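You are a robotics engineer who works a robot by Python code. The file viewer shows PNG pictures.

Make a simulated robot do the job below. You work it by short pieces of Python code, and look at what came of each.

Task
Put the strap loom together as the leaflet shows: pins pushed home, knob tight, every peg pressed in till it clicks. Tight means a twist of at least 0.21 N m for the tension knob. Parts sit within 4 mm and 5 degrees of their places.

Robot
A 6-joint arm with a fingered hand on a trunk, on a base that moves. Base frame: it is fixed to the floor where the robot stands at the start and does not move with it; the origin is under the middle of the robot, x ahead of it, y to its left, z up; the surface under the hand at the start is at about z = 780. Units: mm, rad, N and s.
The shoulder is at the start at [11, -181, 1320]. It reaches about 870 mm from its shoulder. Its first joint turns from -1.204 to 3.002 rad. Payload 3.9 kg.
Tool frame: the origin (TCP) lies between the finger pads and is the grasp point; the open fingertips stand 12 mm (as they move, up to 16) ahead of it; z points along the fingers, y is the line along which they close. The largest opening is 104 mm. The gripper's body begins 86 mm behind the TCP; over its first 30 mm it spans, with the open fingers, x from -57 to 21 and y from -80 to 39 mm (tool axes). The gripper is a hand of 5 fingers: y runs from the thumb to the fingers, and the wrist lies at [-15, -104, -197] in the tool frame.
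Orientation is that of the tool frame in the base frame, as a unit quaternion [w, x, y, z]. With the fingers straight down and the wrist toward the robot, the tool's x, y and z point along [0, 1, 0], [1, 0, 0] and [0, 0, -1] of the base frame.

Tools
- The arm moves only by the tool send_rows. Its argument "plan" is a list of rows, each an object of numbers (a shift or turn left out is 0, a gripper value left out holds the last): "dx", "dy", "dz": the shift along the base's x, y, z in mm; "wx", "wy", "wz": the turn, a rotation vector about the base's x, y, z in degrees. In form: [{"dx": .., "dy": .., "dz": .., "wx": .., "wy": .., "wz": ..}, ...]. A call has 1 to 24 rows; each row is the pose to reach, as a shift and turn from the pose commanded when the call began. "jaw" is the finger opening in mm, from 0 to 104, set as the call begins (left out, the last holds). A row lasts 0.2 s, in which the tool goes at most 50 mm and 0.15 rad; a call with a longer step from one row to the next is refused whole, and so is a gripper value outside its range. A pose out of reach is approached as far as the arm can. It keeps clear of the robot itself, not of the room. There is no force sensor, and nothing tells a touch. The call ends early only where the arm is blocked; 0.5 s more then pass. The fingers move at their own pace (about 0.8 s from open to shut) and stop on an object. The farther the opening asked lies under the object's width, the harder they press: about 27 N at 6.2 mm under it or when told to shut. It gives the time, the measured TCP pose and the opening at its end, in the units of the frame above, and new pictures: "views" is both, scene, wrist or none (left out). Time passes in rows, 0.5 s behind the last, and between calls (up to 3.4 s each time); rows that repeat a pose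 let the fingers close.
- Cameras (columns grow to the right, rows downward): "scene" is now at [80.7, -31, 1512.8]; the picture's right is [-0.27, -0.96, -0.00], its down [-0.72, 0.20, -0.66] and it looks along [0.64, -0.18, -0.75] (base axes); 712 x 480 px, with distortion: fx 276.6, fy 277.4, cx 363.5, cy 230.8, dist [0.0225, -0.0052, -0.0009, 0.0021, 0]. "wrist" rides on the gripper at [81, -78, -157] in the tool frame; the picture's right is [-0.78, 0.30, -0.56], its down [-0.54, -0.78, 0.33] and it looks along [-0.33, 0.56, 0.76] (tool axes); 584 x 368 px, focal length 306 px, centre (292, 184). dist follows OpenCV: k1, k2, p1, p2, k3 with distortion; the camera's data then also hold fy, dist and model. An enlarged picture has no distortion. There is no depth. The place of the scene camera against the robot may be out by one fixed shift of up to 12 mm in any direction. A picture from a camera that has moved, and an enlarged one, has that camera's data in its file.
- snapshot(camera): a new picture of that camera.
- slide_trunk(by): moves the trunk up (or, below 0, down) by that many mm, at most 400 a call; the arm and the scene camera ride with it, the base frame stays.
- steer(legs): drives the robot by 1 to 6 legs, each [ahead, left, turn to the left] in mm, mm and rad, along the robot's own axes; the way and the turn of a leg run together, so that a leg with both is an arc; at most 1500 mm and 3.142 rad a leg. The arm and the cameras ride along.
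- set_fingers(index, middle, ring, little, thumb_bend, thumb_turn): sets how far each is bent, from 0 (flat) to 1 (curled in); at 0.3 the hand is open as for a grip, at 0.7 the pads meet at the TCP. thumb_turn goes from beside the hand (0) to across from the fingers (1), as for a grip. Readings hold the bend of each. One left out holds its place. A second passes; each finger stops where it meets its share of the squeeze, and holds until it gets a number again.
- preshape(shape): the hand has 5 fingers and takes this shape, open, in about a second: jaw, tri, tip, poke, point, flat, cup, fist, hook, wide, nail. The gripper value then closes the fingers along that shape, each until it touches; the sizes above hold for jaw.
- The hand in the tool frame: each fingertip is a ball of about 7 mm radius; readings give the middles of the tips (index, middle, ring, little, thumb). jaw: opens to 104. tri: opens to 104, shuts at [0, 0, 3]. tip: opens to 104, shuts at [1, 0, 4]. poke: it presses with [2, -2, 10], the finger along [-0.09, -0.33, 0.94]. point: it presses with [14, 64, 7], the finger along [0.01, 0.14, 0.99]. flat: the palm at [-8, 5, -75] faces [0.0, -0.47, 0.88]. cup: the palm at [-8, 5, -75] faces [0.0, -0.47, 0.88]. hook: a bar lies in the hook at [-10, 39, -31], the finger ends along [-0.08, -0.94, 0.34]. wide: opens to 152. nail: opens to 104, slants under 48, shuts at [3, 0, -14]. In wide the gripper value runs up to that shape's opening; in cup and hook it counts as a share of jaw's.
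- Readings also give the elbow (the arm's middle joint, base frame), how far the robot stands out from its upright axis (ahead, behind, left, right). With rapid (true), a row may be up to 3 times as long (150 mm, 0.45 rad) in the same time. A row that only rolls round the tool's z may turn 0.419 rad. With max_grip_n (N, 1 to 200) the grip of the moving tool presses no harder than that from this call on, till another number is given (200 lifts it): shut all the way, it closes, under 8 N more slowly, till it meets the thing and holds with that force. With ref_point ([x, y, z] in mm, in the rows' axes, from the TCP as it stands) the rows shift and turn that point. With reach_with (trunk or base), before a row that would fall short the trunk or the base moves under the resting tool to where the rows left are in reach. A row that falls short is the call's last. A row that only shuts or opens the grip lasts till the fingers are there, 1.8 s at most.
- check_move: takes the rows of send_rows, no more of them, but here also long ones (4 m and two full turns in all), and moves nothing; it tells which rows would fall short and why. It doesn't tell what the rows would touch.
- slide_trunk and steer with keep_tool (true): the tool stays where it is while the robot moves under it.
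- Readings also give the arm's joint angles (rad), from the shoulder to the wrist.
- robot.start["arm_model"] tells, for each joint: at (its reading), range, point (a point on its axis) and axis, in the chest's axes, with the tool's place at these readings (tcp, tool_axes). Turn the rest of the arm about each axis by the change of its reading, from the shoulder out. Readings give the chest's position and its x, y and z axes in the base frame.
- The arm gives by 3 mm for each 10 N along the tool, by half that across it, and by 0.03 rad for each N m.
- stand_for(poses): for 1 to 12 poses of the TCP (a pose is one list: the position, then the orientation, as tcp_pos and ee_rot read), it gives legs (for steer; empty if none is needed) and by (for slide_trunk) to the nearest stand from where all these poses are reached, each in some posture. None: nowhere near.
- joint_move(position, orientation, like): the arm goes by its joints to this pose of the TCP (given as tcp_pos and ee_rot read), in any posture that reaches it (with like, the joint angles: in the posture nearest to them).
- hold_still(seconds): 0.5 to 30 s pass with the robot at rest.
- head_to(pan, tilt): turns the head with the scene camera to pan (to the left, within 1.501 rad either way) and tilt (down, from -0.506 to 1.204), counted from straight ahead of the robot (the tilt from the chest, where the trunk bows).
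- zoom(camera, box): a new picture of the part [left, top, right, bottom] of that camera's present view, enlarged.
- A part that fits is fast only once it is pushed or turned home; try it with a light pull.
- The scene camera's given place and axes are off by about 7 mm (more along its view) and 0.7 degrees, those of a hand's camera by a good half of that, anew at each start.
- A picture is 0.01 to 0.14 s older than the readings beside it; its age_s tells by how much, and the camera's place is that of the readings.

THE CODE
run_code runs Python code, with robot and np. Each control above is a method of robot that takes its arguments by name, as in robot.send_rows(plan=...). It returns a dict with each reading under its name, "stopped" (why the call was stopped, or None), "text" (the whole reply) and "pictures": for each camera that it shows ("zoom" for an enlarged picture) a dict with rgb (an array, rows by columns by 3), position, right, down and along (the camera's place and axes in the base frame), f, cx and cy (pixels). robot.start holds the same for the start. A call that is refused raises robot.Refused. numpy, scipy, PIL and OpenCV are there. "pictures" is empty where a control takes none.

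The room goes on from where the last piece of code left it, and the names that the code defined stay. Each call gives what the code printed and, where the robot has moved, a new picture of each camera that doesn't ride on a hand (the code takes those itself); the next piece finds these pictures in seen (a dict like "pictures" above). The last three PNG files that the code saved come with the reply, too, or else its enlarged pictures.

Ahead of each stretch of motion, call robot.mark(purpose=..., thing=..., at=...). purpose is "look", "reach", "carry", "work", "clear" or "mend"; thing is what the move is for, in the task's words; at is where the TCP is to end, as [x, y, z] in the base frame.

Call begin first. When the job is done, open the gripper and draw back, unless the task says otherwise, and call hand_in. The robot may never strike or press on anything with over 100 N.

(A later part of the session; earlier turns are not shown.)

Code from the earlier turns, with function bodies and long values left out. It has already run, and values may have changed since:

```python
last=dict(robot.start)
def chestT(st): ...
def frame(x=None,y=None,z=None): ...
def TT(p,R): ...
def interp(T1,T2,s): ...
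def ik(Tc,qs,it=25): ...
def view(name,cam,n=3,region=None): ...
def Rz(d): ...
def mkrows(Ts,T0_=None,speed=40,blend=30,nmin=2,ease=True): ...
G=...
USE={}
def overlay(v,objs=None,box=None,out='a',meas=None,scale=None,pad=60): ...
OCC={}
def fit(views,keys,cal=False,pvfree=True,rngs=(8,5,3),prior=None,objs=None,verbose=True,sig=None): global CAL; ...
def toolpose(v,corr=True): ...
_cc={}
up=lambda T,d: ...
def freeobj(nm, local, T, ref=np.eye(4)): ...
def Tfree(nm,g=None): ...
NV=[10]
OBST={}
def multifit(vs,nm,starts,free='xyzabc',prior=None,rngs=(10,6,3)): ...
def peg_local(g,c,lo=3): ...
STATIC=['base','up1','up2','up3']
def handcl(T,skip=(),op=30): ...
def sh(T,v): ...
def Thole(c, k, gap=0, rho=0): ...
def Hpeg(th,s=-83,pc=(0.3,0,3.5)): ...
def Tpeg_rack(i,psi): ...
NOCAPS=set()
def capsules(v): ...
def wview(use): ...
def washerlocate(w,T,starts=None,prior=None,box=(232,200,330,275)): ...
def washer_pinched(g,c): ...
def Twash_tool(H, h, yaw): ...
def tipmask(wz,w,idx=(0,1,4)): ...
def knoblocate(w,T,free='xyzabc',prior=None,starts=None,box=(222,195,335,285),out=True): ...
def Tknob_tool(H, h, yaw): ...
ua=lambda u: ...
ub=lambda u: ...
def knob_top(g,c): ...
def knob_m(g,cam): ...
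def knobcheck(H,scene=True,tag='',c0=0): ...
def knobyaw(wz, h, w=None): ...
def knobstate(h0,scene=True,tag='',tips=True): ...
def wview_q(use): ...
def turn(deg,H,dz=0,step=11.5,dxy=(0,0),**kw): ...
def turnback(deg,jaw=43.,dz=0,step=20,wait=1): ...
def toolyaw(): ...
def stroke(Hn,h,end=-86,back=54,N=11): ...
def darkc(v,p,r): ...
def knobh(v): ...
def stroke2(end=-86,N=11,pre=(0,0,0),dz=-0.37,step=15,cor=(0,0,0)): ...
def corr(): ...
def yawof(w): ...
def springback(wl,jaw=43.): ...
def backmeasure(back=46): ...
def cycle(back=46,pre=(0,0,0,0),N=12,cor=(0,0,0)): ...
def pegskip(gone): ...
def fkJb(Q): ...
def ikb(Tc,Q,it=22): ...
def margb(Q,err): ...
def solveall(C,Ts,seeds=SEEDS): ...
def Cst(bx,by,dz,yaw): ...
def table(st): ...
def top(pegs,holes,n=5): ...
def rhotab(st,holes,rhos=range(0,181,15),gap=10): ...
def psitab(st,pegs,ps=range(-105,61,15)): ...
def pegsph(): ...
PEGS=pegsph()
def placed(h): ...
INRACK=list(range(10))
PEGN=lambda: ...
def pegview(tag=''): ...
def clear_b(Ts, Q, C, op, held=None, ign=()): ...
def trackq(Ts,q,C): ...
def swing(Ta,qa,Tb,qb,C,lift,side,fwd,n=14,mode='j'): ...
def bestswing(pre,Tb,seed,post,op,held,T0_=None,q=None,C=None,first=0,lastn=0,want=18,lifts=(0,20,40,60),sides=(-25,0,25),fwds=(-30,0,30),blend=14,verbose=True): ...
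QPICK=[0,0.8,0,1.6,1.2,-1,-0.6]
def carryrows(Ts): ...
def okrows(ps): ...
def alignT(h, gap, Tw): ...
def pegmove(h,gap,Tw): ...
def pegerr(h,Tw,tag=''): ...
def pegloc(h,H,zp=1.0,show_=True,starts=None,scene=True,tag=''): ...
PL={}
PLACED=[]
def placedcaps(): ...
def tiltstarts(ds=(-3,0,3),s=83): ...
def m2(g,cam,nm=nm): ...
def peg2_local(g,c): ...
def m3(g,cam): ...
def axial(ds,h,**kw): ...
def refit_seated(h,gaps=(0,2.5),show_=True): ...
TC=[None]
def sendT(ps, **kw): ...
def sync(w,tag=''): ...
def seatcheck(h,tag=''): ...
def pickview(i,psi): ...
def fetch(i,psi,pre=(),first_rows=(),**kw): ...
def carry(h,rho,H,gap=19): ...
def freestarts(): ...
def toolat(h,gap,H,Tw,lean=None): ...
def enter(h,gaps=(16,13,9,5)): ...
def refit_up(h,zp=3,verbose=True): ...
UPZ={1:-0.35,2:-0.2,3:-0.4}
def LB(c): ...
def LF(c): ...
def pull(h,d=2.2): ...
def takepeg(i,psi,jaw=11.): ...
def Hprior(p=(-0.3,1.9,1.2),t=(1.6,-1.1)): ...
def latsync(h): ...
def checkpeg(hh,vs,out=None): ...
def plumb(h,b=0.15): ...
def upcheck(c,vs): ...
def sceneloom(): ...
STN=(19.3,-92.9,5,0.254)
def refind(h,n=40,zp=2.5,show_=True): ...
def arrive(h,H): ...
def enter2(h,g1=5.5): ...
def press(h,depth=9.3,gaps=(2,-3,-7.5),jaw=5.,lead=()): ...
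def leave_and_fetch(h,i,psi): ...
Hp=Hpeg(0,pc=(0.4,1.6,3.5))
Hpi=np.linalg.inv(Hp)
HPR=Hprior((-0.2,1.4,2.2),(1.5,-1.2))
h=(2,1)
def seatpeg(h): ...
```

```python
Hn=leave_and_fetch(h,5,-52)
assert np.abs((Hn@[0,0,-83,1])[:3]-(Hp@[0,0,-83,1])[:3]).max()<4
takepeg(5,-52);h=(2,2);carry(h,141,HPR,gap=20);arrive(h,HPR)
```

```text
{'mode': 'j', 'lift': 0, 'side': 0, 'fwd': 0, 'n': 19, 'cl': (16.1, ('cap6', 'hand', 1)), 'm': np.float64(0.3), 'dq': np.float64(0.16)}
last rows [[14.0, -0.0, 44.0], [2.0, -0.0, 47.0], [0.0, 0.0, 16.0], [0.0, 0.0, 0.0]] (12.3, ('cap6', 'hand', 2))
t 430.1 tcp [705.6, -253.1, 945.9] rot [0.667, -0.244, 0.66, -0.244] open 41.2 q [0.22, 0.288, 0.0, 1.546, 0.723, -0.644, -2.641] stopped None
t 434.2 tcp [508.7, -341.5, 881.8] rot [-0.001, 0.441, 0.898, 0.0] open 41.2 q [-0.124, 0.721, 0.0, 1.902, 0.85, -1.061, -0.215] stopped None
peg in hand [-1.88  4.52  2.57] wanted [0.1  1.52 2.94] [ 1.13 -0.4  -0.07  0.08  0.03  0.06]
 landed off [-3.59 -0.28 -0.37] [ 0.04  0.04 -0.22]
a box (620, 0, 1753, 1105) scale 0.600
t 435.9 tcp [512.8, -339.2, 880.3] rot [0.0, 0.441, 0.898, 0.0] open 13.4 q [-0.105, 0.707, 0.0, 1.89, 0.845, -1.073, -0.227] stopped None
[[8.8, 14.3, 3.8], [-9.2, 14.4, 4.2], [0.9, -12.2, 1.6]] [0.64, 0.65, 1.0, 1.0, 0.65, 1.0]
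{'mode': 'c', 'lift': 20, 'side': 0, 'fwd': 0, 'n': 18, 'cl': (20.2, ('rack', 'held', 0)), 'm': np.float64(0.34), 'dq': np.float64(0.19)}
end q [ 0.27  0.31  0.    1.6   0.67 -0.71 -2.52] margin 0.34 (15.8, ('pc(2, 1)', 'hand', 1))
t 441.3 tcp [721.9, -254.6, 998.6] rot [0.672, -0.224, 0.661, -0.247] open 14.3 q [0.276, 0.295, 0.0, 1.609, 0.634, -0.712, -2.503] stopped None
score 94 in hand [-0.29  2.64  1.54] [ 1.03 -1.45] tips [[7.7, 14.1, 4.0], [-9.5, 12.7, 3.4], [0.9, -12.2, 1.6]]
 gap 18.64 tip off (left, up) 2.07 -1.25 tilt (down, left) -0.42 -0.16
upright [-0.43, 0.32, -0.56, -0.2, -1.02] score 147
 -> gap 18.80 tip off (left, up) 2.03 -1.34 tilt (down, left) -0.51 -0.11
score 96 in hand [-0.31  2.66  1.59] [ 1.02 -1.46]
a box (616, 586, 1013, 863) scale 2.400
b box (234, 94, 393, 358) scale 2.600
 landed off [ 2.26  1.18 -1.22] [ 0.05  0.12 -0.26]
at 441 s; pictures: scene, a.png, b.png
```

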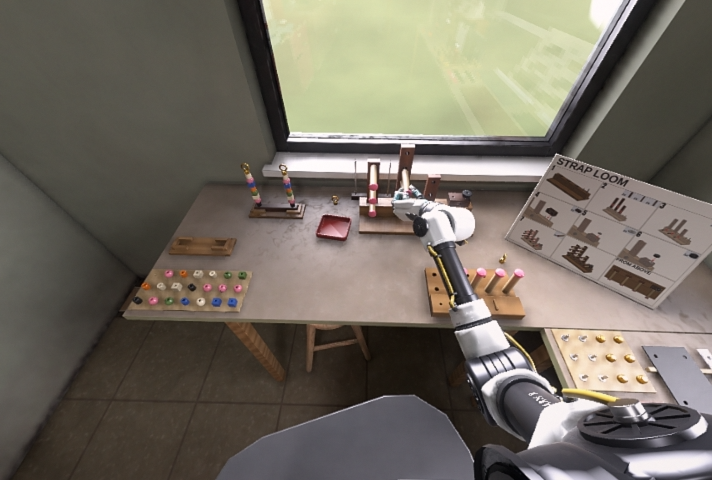

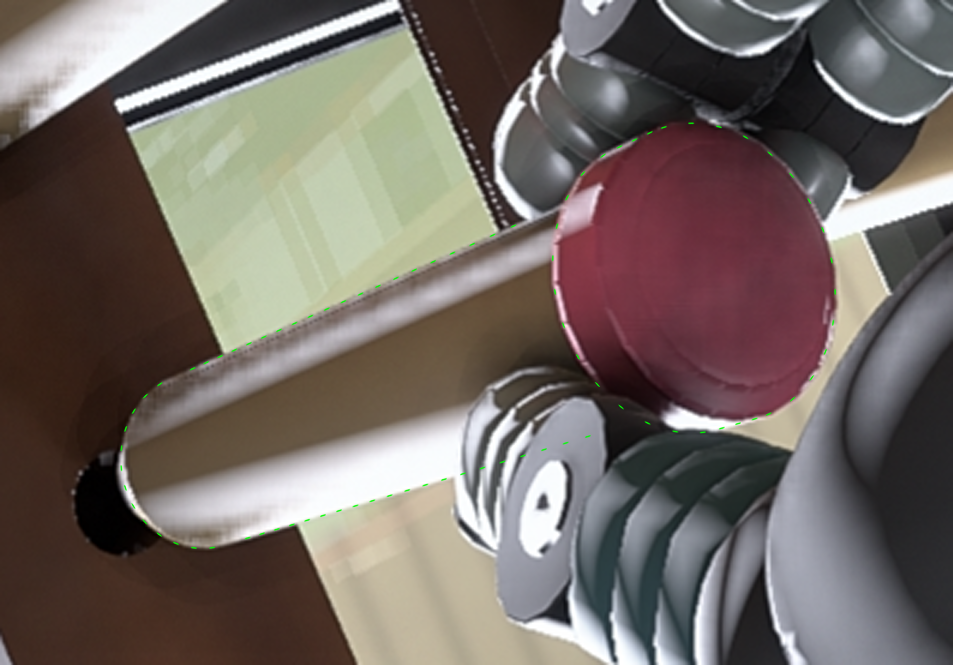

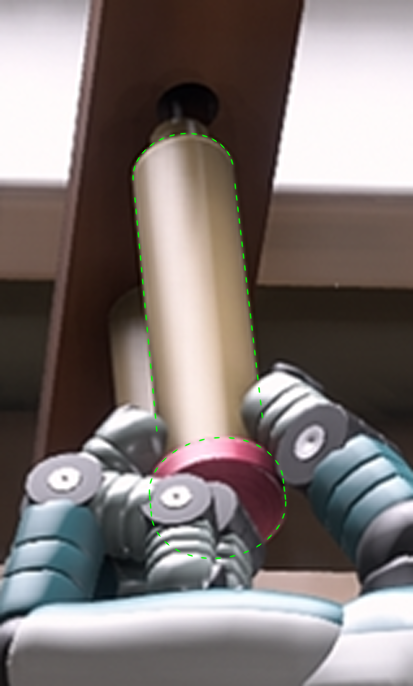

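```python
ok=seatpeg(h)
```

```text
t 442.8 tcp [740.4, -257.1, 1005.5] rot [0.66, -0.23, 0.674, -0.24] open 14.4 q [0.354, 0.312, 0.0, 1.541, 0.672, -0.77, -2.51] stopped None
score 93 in hand [-0.52  2.89  1.41] [ 1.81 -0.68] tips [[9.1, 14.1, 4.4], [-9.8, 13.5, 2.9], [0.9, -12.2, 1.6]]
 gap 6.41 tip off (left, up) 0.15 0.06 tilt (down, left) 0.79 0.49
upright [-0.56, 0.63, -0.41, 0.06, 0.93] score 119
 -> gap 6.63 tip off (left, up) -0.05 0.11 tilt (down, left) 0.84 0.24
score 95 in hand [-0.51  2.88  1.41] [ 1.81 -0.68]
a box (615, 587, 1015, 857) scale 2.400
b box (236, 79, 397, 331) scale 2.600
hand behind its aim [-0.7  -0.83  1.29]
entered True
t 444.0 tcp [749.3, -256.4, 1003.7] rot [0.662, -0.231, 0.671, -0.243] open 12.7 q [0.387, 0.304, 0.0, 1.485, 0.684, -0.752, -2.548] stopped None
score 95 in hand [-0.2   2.94  0.67] [ 1.78 -1.83] tips [[9.3, 12.8, 2.6], [-7.8, 13.1, 2.9], [0.8, -11.2, 1.9]]
 gap -0.57 tip off (left, up) -0.45 0.35 tilt (down, left) -0.46 -0.76
upright [-0.32, 0.35, 0.04, 0.0, 1.12] score 115
 -> gap -0.68 tip off (left, up) -0.16 0.06 tilt (down, left) -0.63 -0.46
score 98 in hand [-0.04  2.81  0.99]
a box (613, 584, 1014, 862) scale 2.400
b box (213, 5, 386, 361) scale 2.000
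hand behind its aim [-7.38  1.17 -0.05]
flush True
t 445.1 tcp [740.6, -257.2, 1001.7] rot [0.669, -0.231, 0.663, -0.245] open 11.6 q [0.337, 0.307, 0.0, 1.541, 0.679, -0.73, -2.545] stopped None
score 101 in hand [0.14 3.19 2.16] [ 1.12 -2.38] tips [[10.1, 14.0, 3.5], [-7.7, 13.7, 3.8], [1.2, -11.7, 2.7]]
 gap -0.32 tip off (left, up) -0.37 -0.01 tilt (down, left) -0.67 -0.41
upright [-0.38, -0.03, -0.39, 0.07, -1.04] score 130
 -> gap -0.74 tip off (left, up) -0.12 0.09 tilt (down, left) -0.55 -0.48
score 101 in hand [0.17 3.18 2.09]
a box (612, 583, 1010, 865) scale 2.400
b box (214, 0, 396, 358) scale 2.000
hand behind its aim [ 2.37 -0.12 -0.67]
holds True
at 445 s; pictures: scene, a.png, b.png
```

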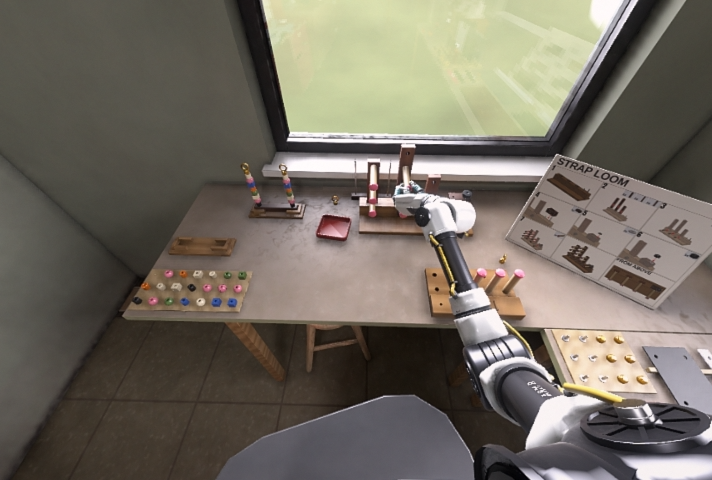

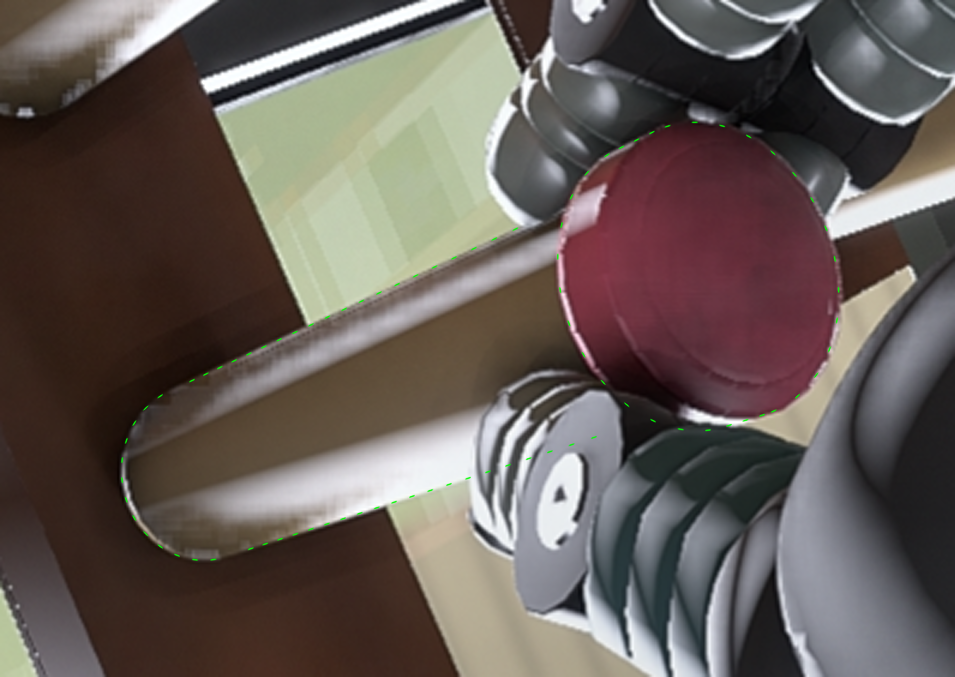

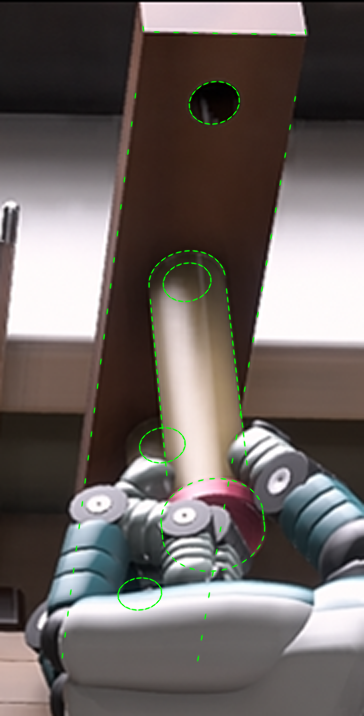

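```python
def pegloc(h,H,zp=1.0,show_=True,starts=None,scene=True,tag=''):
    w=wview_q(STATIC+(['blockP'] if h[0] in(0,3) else []));nm='f'+w;ks=freeobj(nm,peg_local,toolpose(w)@H);st=list(USE[w]);tipmask(w,w);USE[w]=[nm];vs=[w];OCC[w]=placedcaps()
    fit([w],[],objs=st,rngs=(3,),verbose=False) if False else None
    s_=f'S{NV[0]}';view(s_,'scene',6,(352,134,471,240) if h[0] in(1,2) else (362,134,481,250));USE[s_]=STATIC+['blockP'];OCC[s_]=placedcaps()
    fit([s_],[],objs=[o for o in USE[s_] if o!=f'up{h[0]}'],rngs=(6,4,3),verbose=False);tipmask(s_,w);NOCAPS.discard(s_);sst=list(USE[s_]);USE[s_]=[nm];vs.append(s_)
    b=multifit(vs,nm,starts or [[0]*6],'xyzab',prior={'z':zp},rngs=(7,4,3));USE[w]=st+[nm];USE[s_]=sst+[nm]
    fit(vs,ks[:5],rngs=(3,),prior={ks[2]:(0,zp)},verbose=False);Tw=Tfree(nm);Hn=np.linalg.inv(toolpose(w))@Tw
    print('tips',np.array(last['fingertips'])[[0,1,4]].tolist())
    if show_: overlay(w,[nm],out='a',pad=50,scale=2.4);overlay(s_,[nm],out='b',pad=50,scale=2.6)
    PL.update(w=w,s=s_,T=Tw,H=Hn);return Tw,Hn
def leave_and_fetch(h,i,psi,ff=(-1.8,0.4,-0.5)):
    z=PL['T'][:3,2];latsync(h);Tc=TC[0].copy();ex_=max(0,1-(PL['H']@[0,0,-83,1])[2])
    if h not in PLACED: PLACED.append(h)
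    placed(h)
    fr=[sh(Tc,-z*0.5),sh(Tc,-z*13),sh(Tc,-z*(34+ex_))]
    robot.mark(purpose='clear',thing='peg',at=[float(v) for v in fr[-1][:3,3].round()])
    Tg=Tpeg_rack(i,psi)@Hpi;T_=fr[-1]
    b=bestswing([sh(Tc,-z*(44+ex_))],up(Tg,48),QPICK,[up(Tg,25),Tg],40,None,T0_=T_,first=0,lastn=3,want=15,blend=16)
    ps=mkrows(b[1],T_,speed=47,blend=16)
    Q=trackq(ps,np.array(last['joint angles']),chestT(last))[0];c2=clear_b(ps[-3:],Q[-3:],chestT(last),40,ign=pegskip([i]));print('last rows',[(p[:3,3]-Tg[:3,3]).round(0).tolist() for p in ps[-4:]],c2)
    assert b[2]['cl'][0]>7 and c2[0]>3.5 and okrows(fr+ps)
    sendT(fr,jaw=40.)
    robot.mark(purpose='reach',thing='peg',at=[float(v) for v in Tg[:3,3].round()])
    sendT([sh(p,-np.array(ff)*min(1,(j+1)/(len(ps)-4))) for j,p in enumerate(ps)]);w,Hn=pickview(i,psi);overlay(w,out='a',scale=0.6);return Hn
Hn=leave_and_fetch(h,6,-52)
assert np.abs((Hn@[0,0,-83,1])[:3]-(Hp@[0,0,-83,1])[:3]).max()<4
takepeg(6,-52);h=(2,3);carry(h,141,HPR,gap=20.5);arrive(h,HPR)
```

```text
{'mode': 'j', 'lift': 0, 'side': 0, 'fwd': 0, 'n': 19, 'cl': (19.0, ('cap6', 'hand', 14)), 'm': np.float64(0.21), 'dq': np.float64(0.15)}
last rows [[14.0, 1.0, 46.0], [2.0, 0.0, 48.0], [0.0, 0.0, 16.0], [0.0, 0.0, 0.0]] (12.0, ('cap7', 'hand', 2))
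t 447.2 tcp [703.4, -255.6, 1000.5] rot [0.668, -0.231, 0.664, -0.245] open 39.9 q [0.22, 0.316, 0.0, 1.691, 0.627, -0.74, -2.464] stopped None
t 451.2 tcp [511.8, -390.9, 882.6] rot [0.0, 0.437, 0.899, 0.001] open 39.9 q [-0.192, 0.908, 0.0, 1.838, 1.038, -0.916, -0.26] stopped None
peg in hand [0.75 0.67 3.01] wanted [0.1  1.52 2.94] [ 0.35 -0.63 -0.24 -0.03  0.06  0.09]
 landed off [-0.72  0.4  -0.43] [0.04 0.09 0.24]
a box (605, 0, 1693, 1105) scale 0.600
t 452.9 tcp [511.4, -390.9, 882.7] rot [0.0, 0.437, 0.899, 0.001] open 13.6 q [-0.195, 0.909, 0.0, 1.841, 1.037, -0.913, -0.258] stopped None
[[8.9, 12.4, 3.9], [-9.0, 12.8, 3.7], [-0.2, -14.0, 2.1]] [0.66, 0.66, 1.0, 1.0, 0.64, 1.0]
{'mode': 'c', 'lift': 20, 'side': 0, 'fwd': 0, 'n': 18, 'cl': (20.5, ('pc(2, 2)', 'held', 12)), 'm': np.float64(0.28), 'dq': np.float64(0.17)}
end q [ 0.3   0.35  0.    1.72  0.62 -0.83 -2.4 ] margin 0.28 (16.1, ('pc(2, 2)', 'hand', 1))
t 457.7 tcp [719.5, -255.4, 1055.6] rot [0.673, -0.228, 0.659, -0.247] open 14.0 q [0.302, 0.337, 0.0, 1.737, 0.597, -0.843, -2.396] stopped None
tips [[9.2, 12.2, 3.1], [-7.3, 11.8, 3.3], [0.7, -15.4, 2.8]]
upright [-0.58, 0.19, -0.53, 0.08, -1.02] score 118
 -> gap 19.21 tip off (left, up) 0.23 1.55 tilt (down, left) -0.61 0.26
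score 90 in hand [-0.29  0.71  3.01] [ 0.99 -1.16]
a box (611, 596, 1006, 869) scale 2.400
b box (264, 70, 430, 337) scale 2.600
 landed off [ 0.71  0.41 -0.15] [-0.22 -0.21 -0.08]
at 458 s; pictures: scene, a.png, b.png
```

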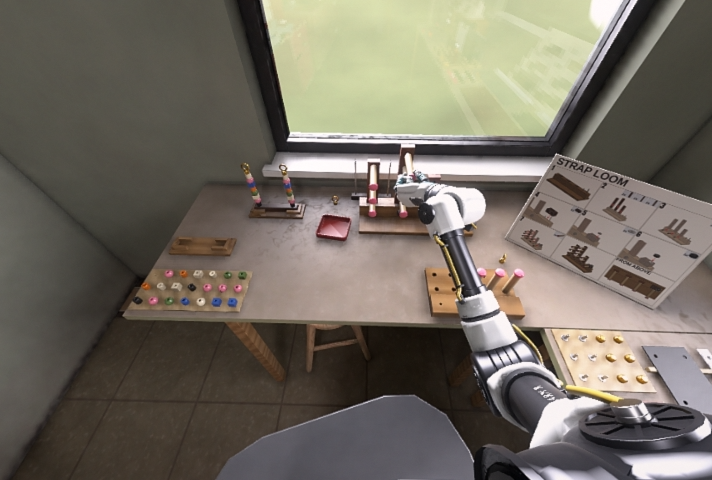

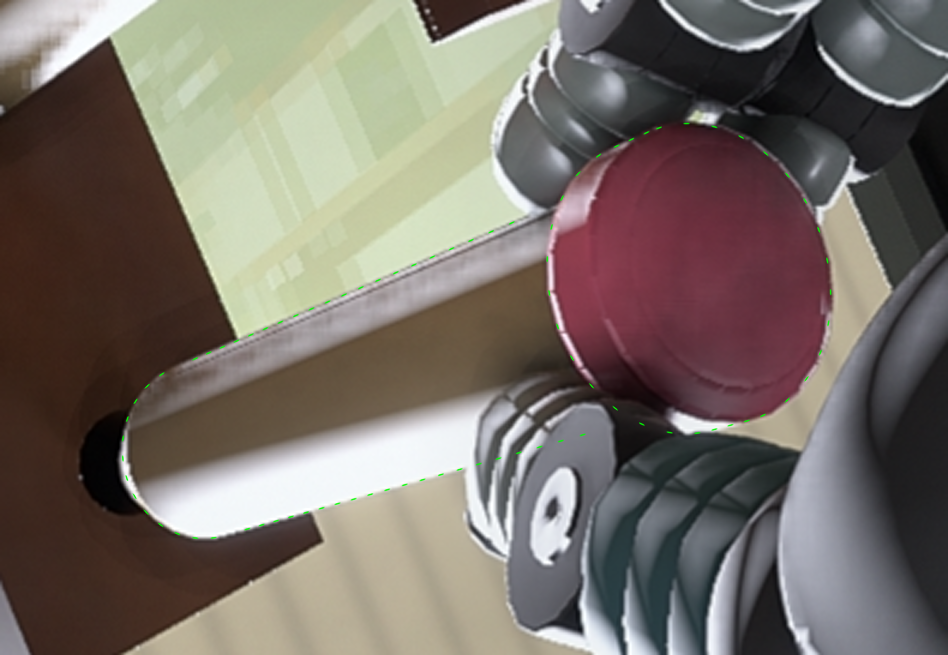

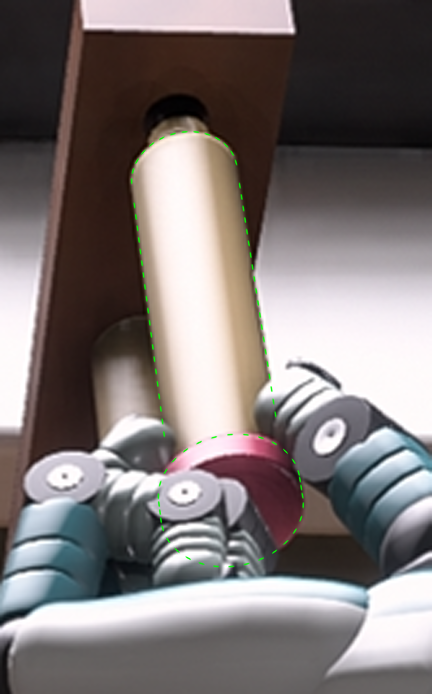

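```python
def seatpeg(h,depth=9.0):
    ok=enter2(h);print('entered',ok)
    if not ok: return False
    latsync(h);ok=press(h,depth,jaw=7.);print('flush',ok)
    if not ok: return False
    pull(h,2.4);ok=PL['e'][0]<0.6;print('holds',ok);return ok
ok=seatpeg(h,9.8)
```

```text
t 459.2 tcp [742.3, -256.0, 1060.0] rot [0.657, -0.233, 0.676, -0.24] open 13.8 q [0.398, 0.333, 0.0, 1.648, 0.621, -0.902, -2.403] stopped None
tips [[9.2, 12.2, 3.1], [-7.3, 11.8, 3.3], [0.7, -15.4, 2.8]]
upright [-0.65, 0.27, 0.06, 0.02, 1.02] score 91
 -> gap 5.93 tip off (left, up) -0.07 0.09 tilt (down, left) 0.72 -0.18
score 94 in hand [-0.33  0.85  2.83] [ 1.72 -1.31]
a box (608, 596, 1007, 868) scale 2.400
b box (260, 45, 425, 299) scale 2.600
hand behind its aim [-0.02  0.26  1.39]
entered True
t 460.5 tcp [750.7, -256.1, 1057.2] rot [0.662, -0.231, 0.672, -0.239] open 11.1 q [0.428, 0.33, 0.0, 1.585, 0.648, -0.871, -2.447] stopped None
tips [[10.9, 11.5, 4.2], [-9.2, 12.1, 3.2], [-0.8, -13.8, 1.9]]
upright [-0.7, 0.15, 0.06, 0.04, 1.13] score 91
 -> gap -0.72 tip off (left, up) -0.14 0.21 tilt (down, left) -0.58 -0.23
score 95 in hand [-0.47  0.93  1.5 ]
a box (610, 594, 1012, 870) scale 2.400
b box (224, 22, 403, 421) scale 2.000
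hand behind its aim [-7.1   0.38 -0.5 ]
flush True
t 462.4 tcp [738.9, -257.8, 1054.3] rot [0.671, -0.228, 0.663, -0.241] open 10.7 q [0.363, 0.339, 0.0, 1.656, 0.639, -0.841, -2.431] stopped None
tips [[9.0, 10.8, 3.3], [-7.8, 12.3, 4.3], [-0.8, -13.8, 1.9]]
upright [-0.7, -0.05, -0.46, 0.06, -1.0] score 95
 -> gap -0.36 tip off (left, up) -0.13 0.13 tilt (down, left) -0.27 0.26
score 96 in hand [-0.65  0.6   2.76]
a box (612, 597, 1008, 872) scale 2.400
b box (226, 31, 408, 424) scale 2.000
hand behind its aim [ 1.89 -0.8  -0.8 ]
holds True
at 462 s; pictures: scene, a.png, b.png
```

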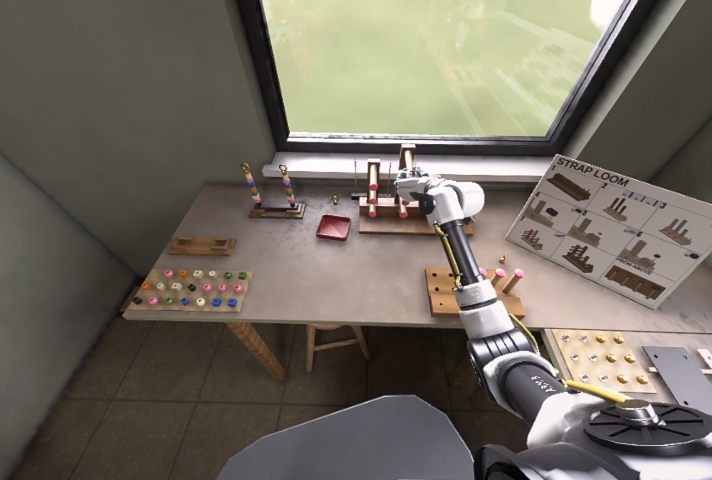

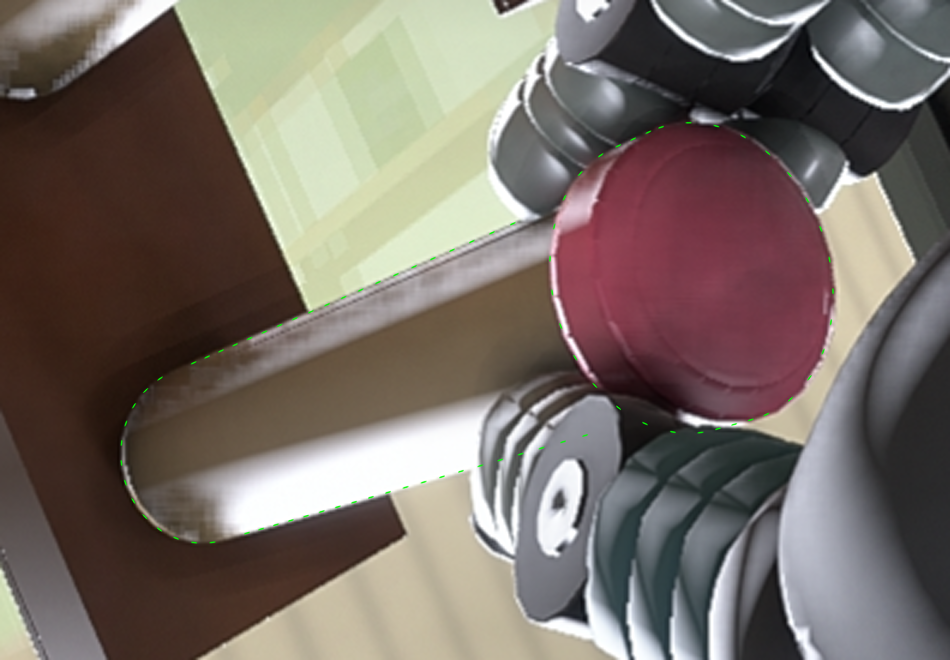

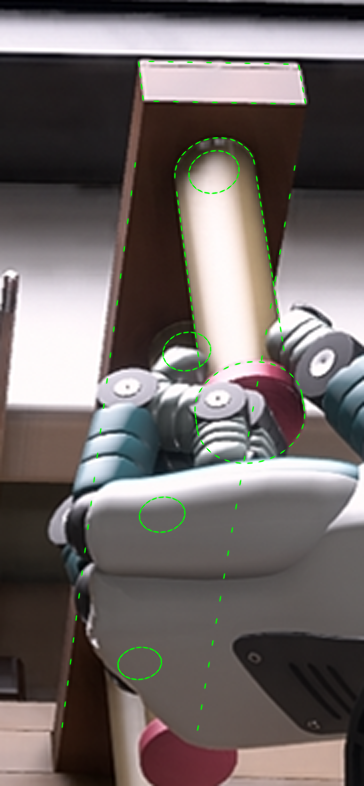

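```python
Tb_=Tfree('blockP');print(Tb_,G['kpx'],G['kpz'],G['kW'])
def Tblockhole(gap=0,rho=0):
    Tb_=Tfree('blockP');sg=1 if Tb_[0,1]>0 else -1;z=sg*Tb_[:3,1];p=(Tb_@[G['kpx'],-sg*G['kW']/2,G['kpz'],1])[:3]
    return TT(p-gap*z,frame(x=Tb_[:3,2],z=z)@Rz(rho))
print(Tblockhole(0,60),Thole(0,0,0,60))
_Thole=Thole
def Thole(c,k,gap=0,rho=0): return Tblockhole(gap,rho) if c==0 else _Thole(c,k,gap,rho)
C=chestT(last);Hi=np.linalg.inv(HPR)
for hh,rr in [((3,0),range(30,121,10)),((3,1),list(range(20,51,10))+list(range(120,151,5))),((0,0),range(20,101,10))]:
    print(hh,list(rr))
    for g_ in(-11,20,40):
        m,Q=solveall(C,[Thole(*hh,g_,r)@Hi for r in rr]);print('  ',g_,' '.join('     .     ' if x<0 else '%2d %+3d %+3d,'%(x*100,round(q[4]*10),round(q[6]*10)) for x,q in zip(m,Q)))
```

```text
[[  -0.062    0.998    0.007  826.622]
 [  -0.998   -0.062    0.003 -466.034]
 [   0.003   -0.007    1.     846.282]
 [   0.       0.       0.       1.   ]] 0.0 15.8 39.685785009581046
[[  -0.051   -0.037    0.998  806.929]
 [  -0.863   -0.501   -0.062 -464.752]
 [   0.503   -0.864   -0.007  862.217]
 [   0.       0.       0.       1.   ]] [[  -0.047   -0.027    0.999  807.533]
 [  -0.865   -0.499   -0.054 -465.411]
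 [   0.5     -0.866    0.     862.019]
 [   0.       0.       0.       1.   ]]
(3, 0) [30, 40, 50, 60, 70, 80, 90, 100, 110, 120]
   -11 16 -15 -23, 17 -13 -24, 17 -10 -25, 19  -7 -26, 19  -5 -28, 12  -2 -28,  8  +1 -29,  5  +3 -29,  2  +5 -30,      .     
   20 21 -14 -24, 21 -12 -25, 21  -9 -26, 23  -7 -27, 17  -4 -28, 14  -2 -28, 12  +0 -28, 11  +3 -29,  9  +5 -29,  7  +7 -29,
   40 23 -14 -25, 23 -11 -26, 23  -9 -27, 21  -7 -27, 17  -4 -28, 15  -2 -28, 14  +0 -28, 14  +2 -28, 14  +5 -28, 12  +7 -28,
(3, 1) [20, 30, 40, 50, 120, 125, 130, 135, 140, 145, 150]
   -11 23 -15 -26, 23 -12 -27, 20 -10 -28, 14  -8 -28, 12  +7 -28, 11  +8 -29, 10  +9 -29,  7 +11 -29,  4 +12 -29,  0 +14 -30,      .     
   20 24 -14 -27, 19 -12 -28, 14 -10 -28, 10  -7 -29, 20  +7 -28, 19  +8 -28, 19  +9 -28, 17 +10 -28, 14 +12 -28, 10 +13 -29,  4 +15 -29,
   40 21 -13 -27, 16 -11 -28, 12  -9 -28,  9  -7 -29, 24  +6 -27, 25  +7 -27, 24  +9 -27, 22 +10 -27, 19 +11 -28, 15 +13 -28,  9 +14 -29,
(0, 0) [20, 30, 40, 50, 60, 70, 80, 90, 100]
   -11      .      10 -17 -20, 11 -14 -21, 11 -11 -23, 12  -7 -26, 15  -3 -28,  3  +0 -30,      .           .     
   20 16 -17 -21, 16 -15 -22, 16 -12 -24, 16  -9 -25, 17  -6 -27, 17  -3 -28, 10  +0 -29,  4  +3 -29,      .     
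   40 19 -16 -22, 19 -14 -23, 18 -11 -24, 18  -8 -25, 20  -6 -27, 19  -3 -28, 14  +0 -28, 10  +3 -29,  5  +5 -29,
at 462 s; pictures: none, as the robot has not moved
```

```python
plumb(h,0.25)
Hn=leave_and_fetch(h,7,-50)
s_=sceneloom();upcheck(2,[s_]);upcheck(1,[s_]);upcheck(3,[s_]);overlay(s_,out='b',scale=1.4)
OB1=dict(OBST);placed((3,0))
for r in(35,125,130,135): print(r,[handcl(Thole(3,1,-3,r)@Hi,('post3',),op) for op in(14,34,40)])
OBST.clear();OBST.update(OB1)
```

```text
t 463.1 tcp [744.6, -257.9, 1056.7] rot [0.662, -0.228, 0.673, -0.241] open 10.8 q [0.396, 0.332, 0.0, 1.63, 0.627, -0.873, -2.417] stopped None
{'mode': 'c', 'lift': 0, 'side': 0, 'fwd': 30, 'n': 18, 'cl': (19.8, ('pc(2, 2)', 'hand', 0)), 'm': np.float64(0.1), 'dq': np.float64(0.22)}
last rows [[23.0, 14.0, 57.0], [3.0, 2.0, 49.0], [0.0, 0.0, 16.0], [0.0, 0.0, 0.0]] (10.7, ('cap8', 'hand', 2))
t 465.2 tcp [710.5, -254.9, 1056.1] rot [0.662, -0.228, 0.673, -0.241] open 40.1 q [0.288, 0.346, 0.0, 1.775, 0.592, -0.885, -2.346] stopped None
t 469.9 tcp [509.5, -439.7, 885.0] rot [-0.011, 0.422, 0.906, 0.008] open 39.8 q [-0.257, 1.096, 0.0, 1.735, 1.342, -0.784, -0.428] stopped None
peg in hand [ 1.47 -0.    5.95] wanted [0.1  1.52 2.94] [ 0.24 -1.01 -0.15 -0.1  -0.01  0.  ]
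 landed off [0.31 0.2  2.47] [1.28 0.65 0.04]
a box (603, 0, 1639, 1090) scale 0.600
upright 2 [-0.69, 0.02, -0.39, 0.07, -0.86] score 48
upright 1 [-0.54, 0.09, -0.27, 0.04, -0.32] score 60
upright 3 [0.05, 0.22, -0.31, 0.94, -0.11] score 110
b box (0, 0, 763, 611) scale 1.400
35 [(10, 'pc(3, 0)'), (10, 'pc(3, 0)'), (10, 'pc(3, 0)')]
125 [(1, 'pc(3, 0)'), (-1, 'pc(3, 0)'), (-2, 'pc(3, 0)')]
130 [(3, 'pc(3, 0)'), (2, 'pc(3, 0)'), (1, 'pc(3, 0)')]
135 [(5, 'pc(3, 0)'), (5, 'pc(3, 0)'), (4, 'pc(3, 0)')]
at 470 s; pictures: scene, a.png, b.png
```

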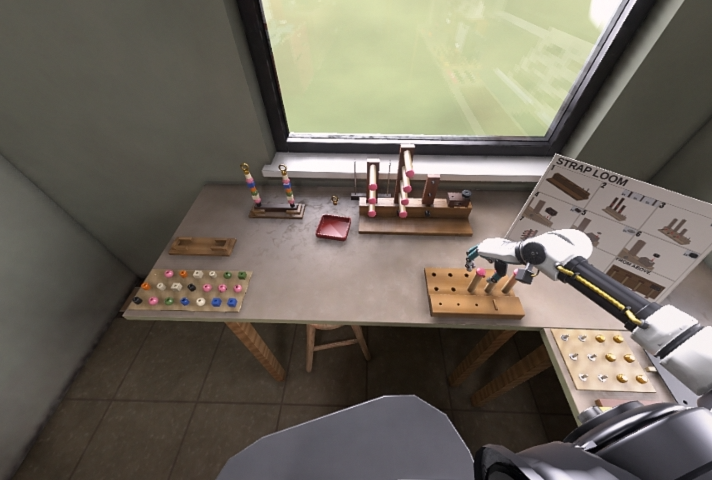

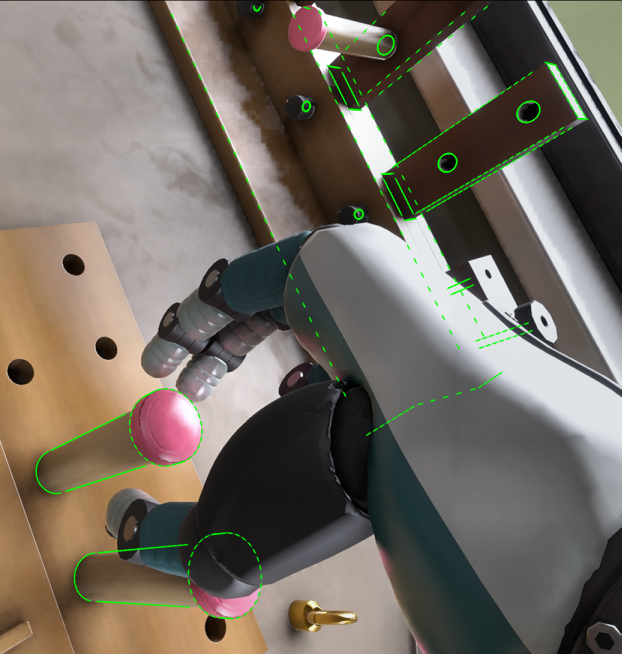

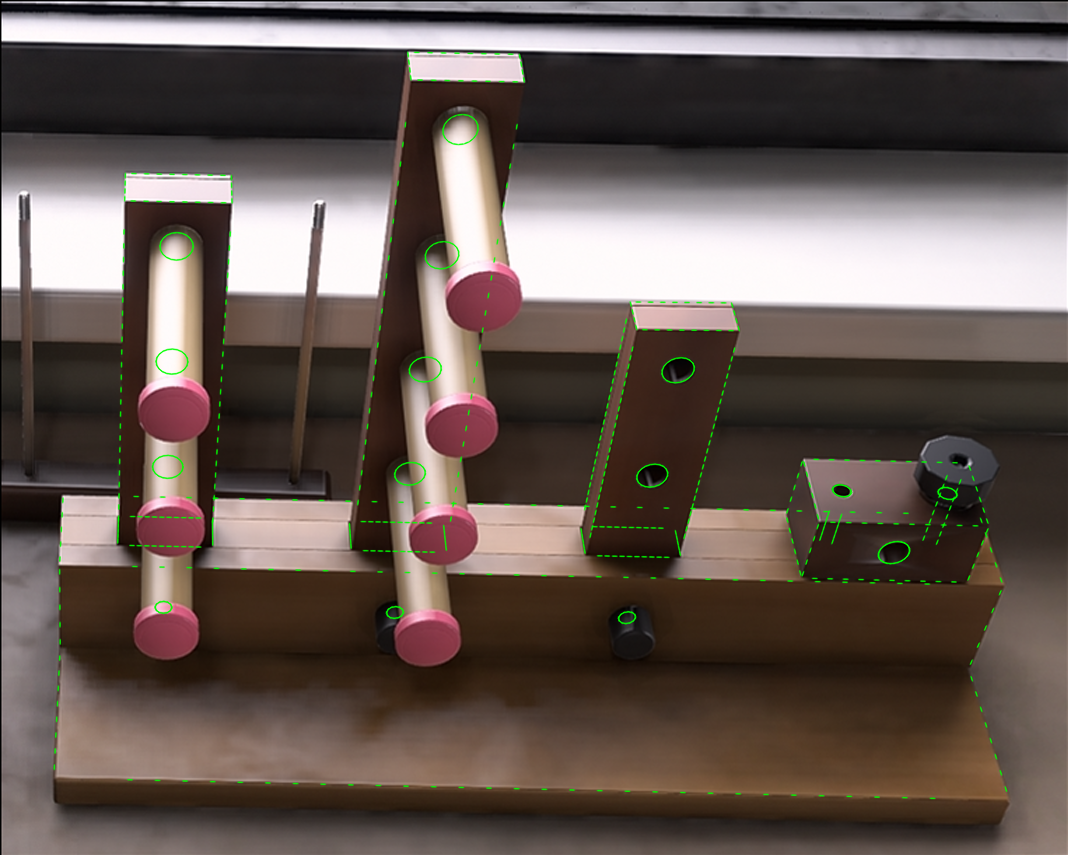

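```python
Tcmd=sh(Tpeg_rack(7,-50)@Hpi,[1.8,-0.4,0.5])
r=robot.check_move(plan=[dict(dx=0)]);print(r['text'][:900])
_cc.clear();w,Hn=pickview(7,-50);print(np.degrees(Hn[:2,2]))
qm=ik(np.linalg.inv(chestT(last))@Tcmd,np.array(last['joint angles']),50)[0];print(qm.round(3),last['joint angles'])
```

```text
every row is in reach
fingertips at the last pose, as now bent (base frame): [[524.0, -416.0, 880.0], [535.0, -429.0, 880.0], [520.0, -465.0, 939.0], [527.0, -475.0, 945.0], [488.0, -458.0, 881.0]]
peg in hand [1.45 0.01 5.96] wanted [0.1  1.52 2.94] [ 0.22 -1.03 -0.14 -0.1  -0.01  0.03]
 landed off [-0.02  0.    0.01] [0.   0.   0.01]
[-1.396 -0.323]
[-0.258  1.079  0.     1.727  1.309 -0.779 -0.435] [-0.257, 1.096, 0.0, 1.735, 1.342, -0.784, -0.428]
at 470 s; pictures: scene, 4355_zoom.png, 4356_zoom.png, 4357_zoom.png
```

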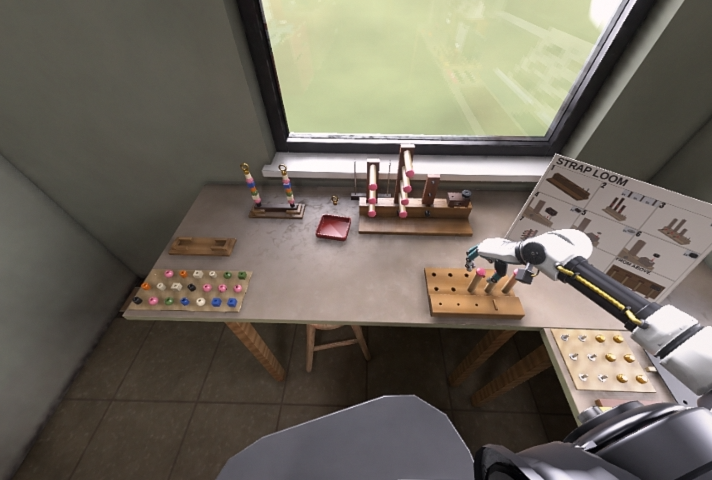

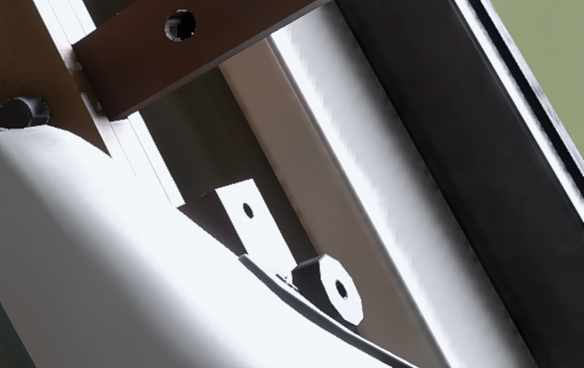

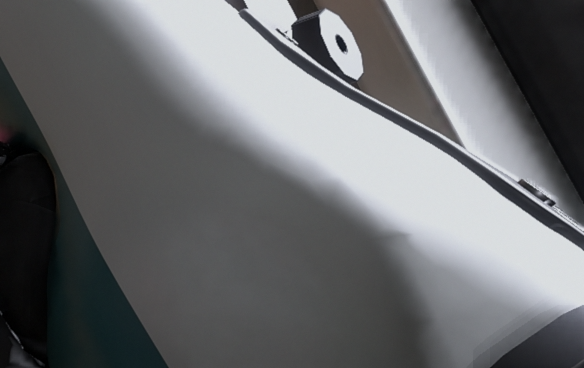

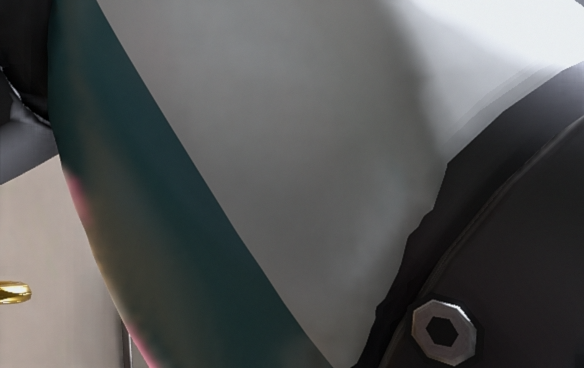

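```python
Tg=Tpeg_rack(7,-50)@Hpi;Th_=interp(TC[0],Tg,0.6)
sendT([Th_,Th_],jaw=11.);ft=np.array(last['fingertips'])[[0,1,4]];print(ft.tolist(),last['bend'])
INRACK.remove(7);OBST.pop('peg7');OBST.pop('cap7')
w=wview_q(PEGN()+STATIC);Hn=np.linalg.inv(toolpose(w))@Tpeg_rack(7,-50);print((Hn@[0,0,-83,1])[:3].round(2),np.degrees(Hn[:2,2]));sync(w)
USE[w]=USE[w]+['peg7'];overlay(w,['peg7'],out='a',pad=80,scale=2)
h=(3,0)
for rho in(55,65,72):
    Tpre=Thole(*h,20,rho);z=Tpre[:3,2];Tpre=Tpre@np.linalg.inv(HPR);Tc=TC[0];T21=up(Tc,19)
    try: b=bestswing([up(Tc,25)],sh(Tpre,-z*16),[0.3,0.4,0,1.1,-0.6,-0.6,-2.7],[Tpre],14,PEGS,T0_=T21,first=1,lastn=2,want=16)
    except Exception as e: print(rho,'none',repr(e))
```

```text
t 470.8 tcp [508.3, -440.5, 883.6] rot [-0.005, 0.422, 0.906, 0.006] open 14.1 q [-0.272, 1.098, 0.0, 1.744, 1.326, -0.764, -0.421] stopped None
[[9.1, 13.8, 4.3], [-8.7, 12.0, 3.2], [0.6, -15.3, 2.5]] [0.65, 0.67, 0.96, 0.97, 0.64, 1.0]
[0.57 1.53 4.37] [-0.785 -0.393]
 landed off [-0.52 -0.35  0.22] [ 0.34 -0.06  0.03]
a box (587, 562, 1029, 896) scale 2.000
{'mode': 'c', 'lift': 40, 'side': 0, 'fwd': 0, 'n': 25, 'cl': (16.8, ('rack', 'held', 0)), 'm': np.float64(0.21), 'dq': np.float64(0.18)}
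{'mode': 'c', 'lift': 40, 'side': 0, 'fwd': 0, 'n': 24, 'cl': (17.1, ('rack', 'held', 0)), 'm': np.float64(0.2), 'dq': np.float64(0.16)}
{'mode': 'c', 'lift': 40, 'side': 0, 'fwd': 0, 'n': 23, 'cl': (17.4, ('rack', 'held', 0)), 'm': np.float64(0.17), 'dq': np.float64(0.16)}
at 471 s; pictures: scene, a.png
```

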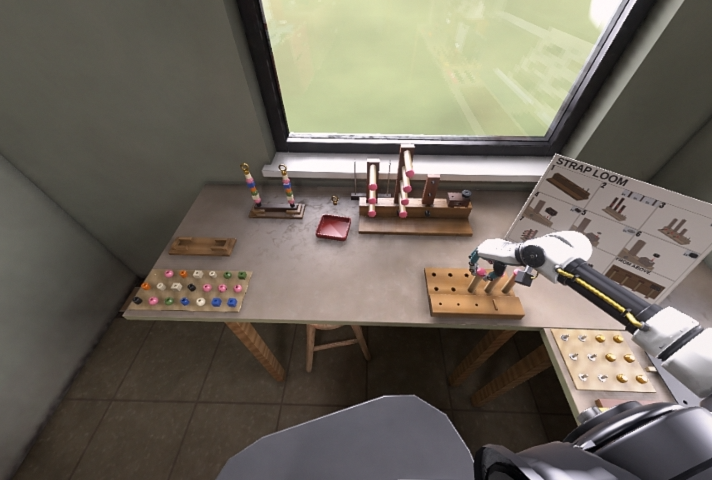

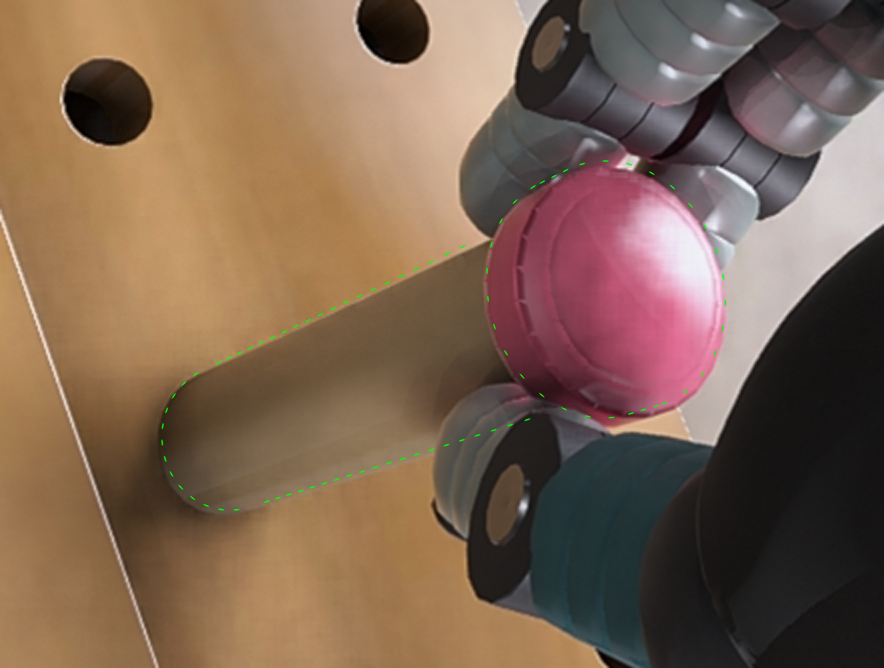

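```python
QINS=[0.3,0.4,0,1.1,-0.6,-0.6,-2.7];H8=Hprior((0.2,1.2,3.6),(-0.6,-1.0))
carry(h,64,H8,gap=21.5);arrive(h,H8)
```

```text
{'mode': 'c', 'lift': 40, 'side': 0, 'fwd': 0, 'n': 24, 'cl': (17.1, ('rack', 'held', 0)), 'm': np.float64(0.21), 'dq': np.float64(0.17)}
end q [ 0.34  0.17  0.    1.03 -0.66 -0.62 -2.65] margin 0.21 (37.4, ('beam', 'held', 1))
t 477.2 tcp [716.0, -353.4, 891.5] rot [-0.357, 0.594, -0.391, 0.605] open 13.8 q [0.333, 0.164, 0.0, 1.045, -0.658, -0.632, -2.67] stopped None
tips [[9.0, 12.8, 4.3], [-9.3, 10.6, 3.5], [0.6, -15.3, 2.5]]
upright [0.18, 0.2, -0.38, 0.94, -0.2] score 146
 -> gap 20.81 tip off (left, up) 2.41 1.23 tilt (down, left) 0.17 0.73
score 95 in hand [1.15 0.43 3.8 ] [-0.81 -1.27]
a box (613, 594, 997, 873) scale 2.400
b box (343, 323, 515, 578) scale 2.600
 landed off [0.46 1.66 0.38] [0.04 0.23 0.41]
at 477 s; pictures: scene, a.png, b.png
```

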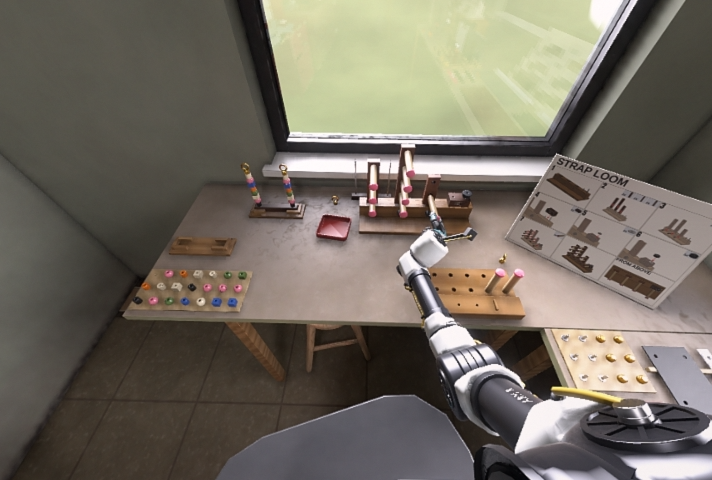

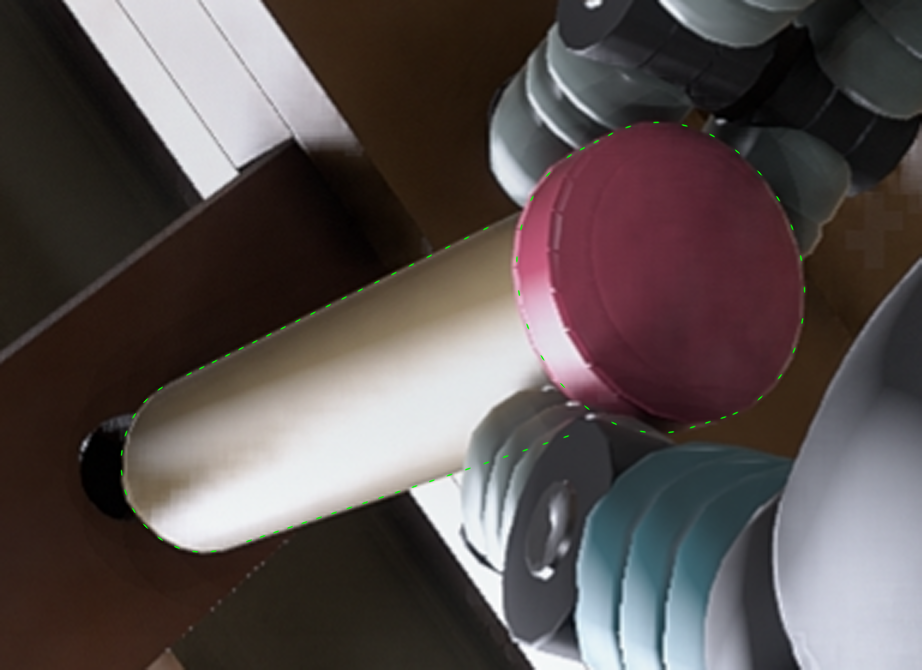

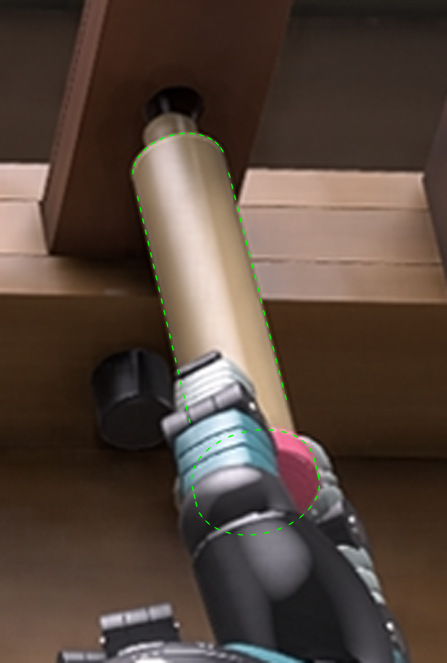

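```python
UPZ[3]=-0.2
ok=seatpeg(h,9.3)
```

```text
t 478.7 tcp [732.6, -356.8, 891.9] rot [-0.35, 0.595, -0.4, 0.603] open 13.2 q [0.4, 0.168, 0.0, 0.956, -0.658, -0.63, -2.663] stopped None
tips [[9.8, 12.8, 4.3], [-8.4, 9.5, 2.7], [-0.2, -13.7, 1.4]]
upright [0.25, 0.27, -0.4, 0.56, 0.56] score 134
 -> gap 7.43 tip off (left, up) -0.08 0.16 tilt (down, left) -0.14 1.81
score 95 in hand [1.6  1.02 3.08] [-2.1  -2.46]
a box (616, 588, 998, 879) scale 2.400
b box (343, 307, 516, 558) scale 2.600
hand behind its aim [-1.5  -1.67 -0.36]
entered True
t 480.1 tcp [740.5, -354.0, 891.0] rot [-0.336, 0.594, -0.414, 0.603] open 11.2 q [0.464, 0.154, 0.0, 0.86, -0.702, -0.641, -2.616] stopped None
tips [[9.2, 14.2, 3.6], [-9.1, 8.4, 1.8], [-0.1, -12.8, 1.8]]
upright [0.33, 0.11, 0.05, 0.42, 0.9] score 125
 -> gap 0.41 tip off (left, up) 0.07 0.17 tilt (down, left) -0.98 1.43
score 92 in hand [3.79 1.98 1.75]
a box (611, 575, 995, 882) scale 2.400
b box (330, 206, 499, 529) scale 2.000
hand behind its aim [-8.4   0.42 -1.47]
flush True
t 481.1 tcp [737.6, -350.7, 890.8] rot [-0.334, 0.584, -0.417, 0.611] open 11.3 q [0.442, 0.143, 0.0, 0.887, -0.747, -0.651, -2.564] stopped None
tips [[8.8, 13.8, 5.4], [-9.0, 9.5, 1.7], [-0.1, -12.8, 1.8]]
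upright [0.34, 0.21, -0.44, 0.32, -1.08] score 132
 -> gap 0.11 tip off (left, up) -0.24 -0.02 tilt (down, left) 0.58 -0.45
score 93 in hand [3.54 1.69 2.47]
a box (610, 579, 994, 878) scale 2.400
b box (331, 212, 502, 534) scale 2.000
hand behind its aim [2.08 0.38 0.6 ]
holds True
at 481 s; pictures: scene, a.png, b.png
```

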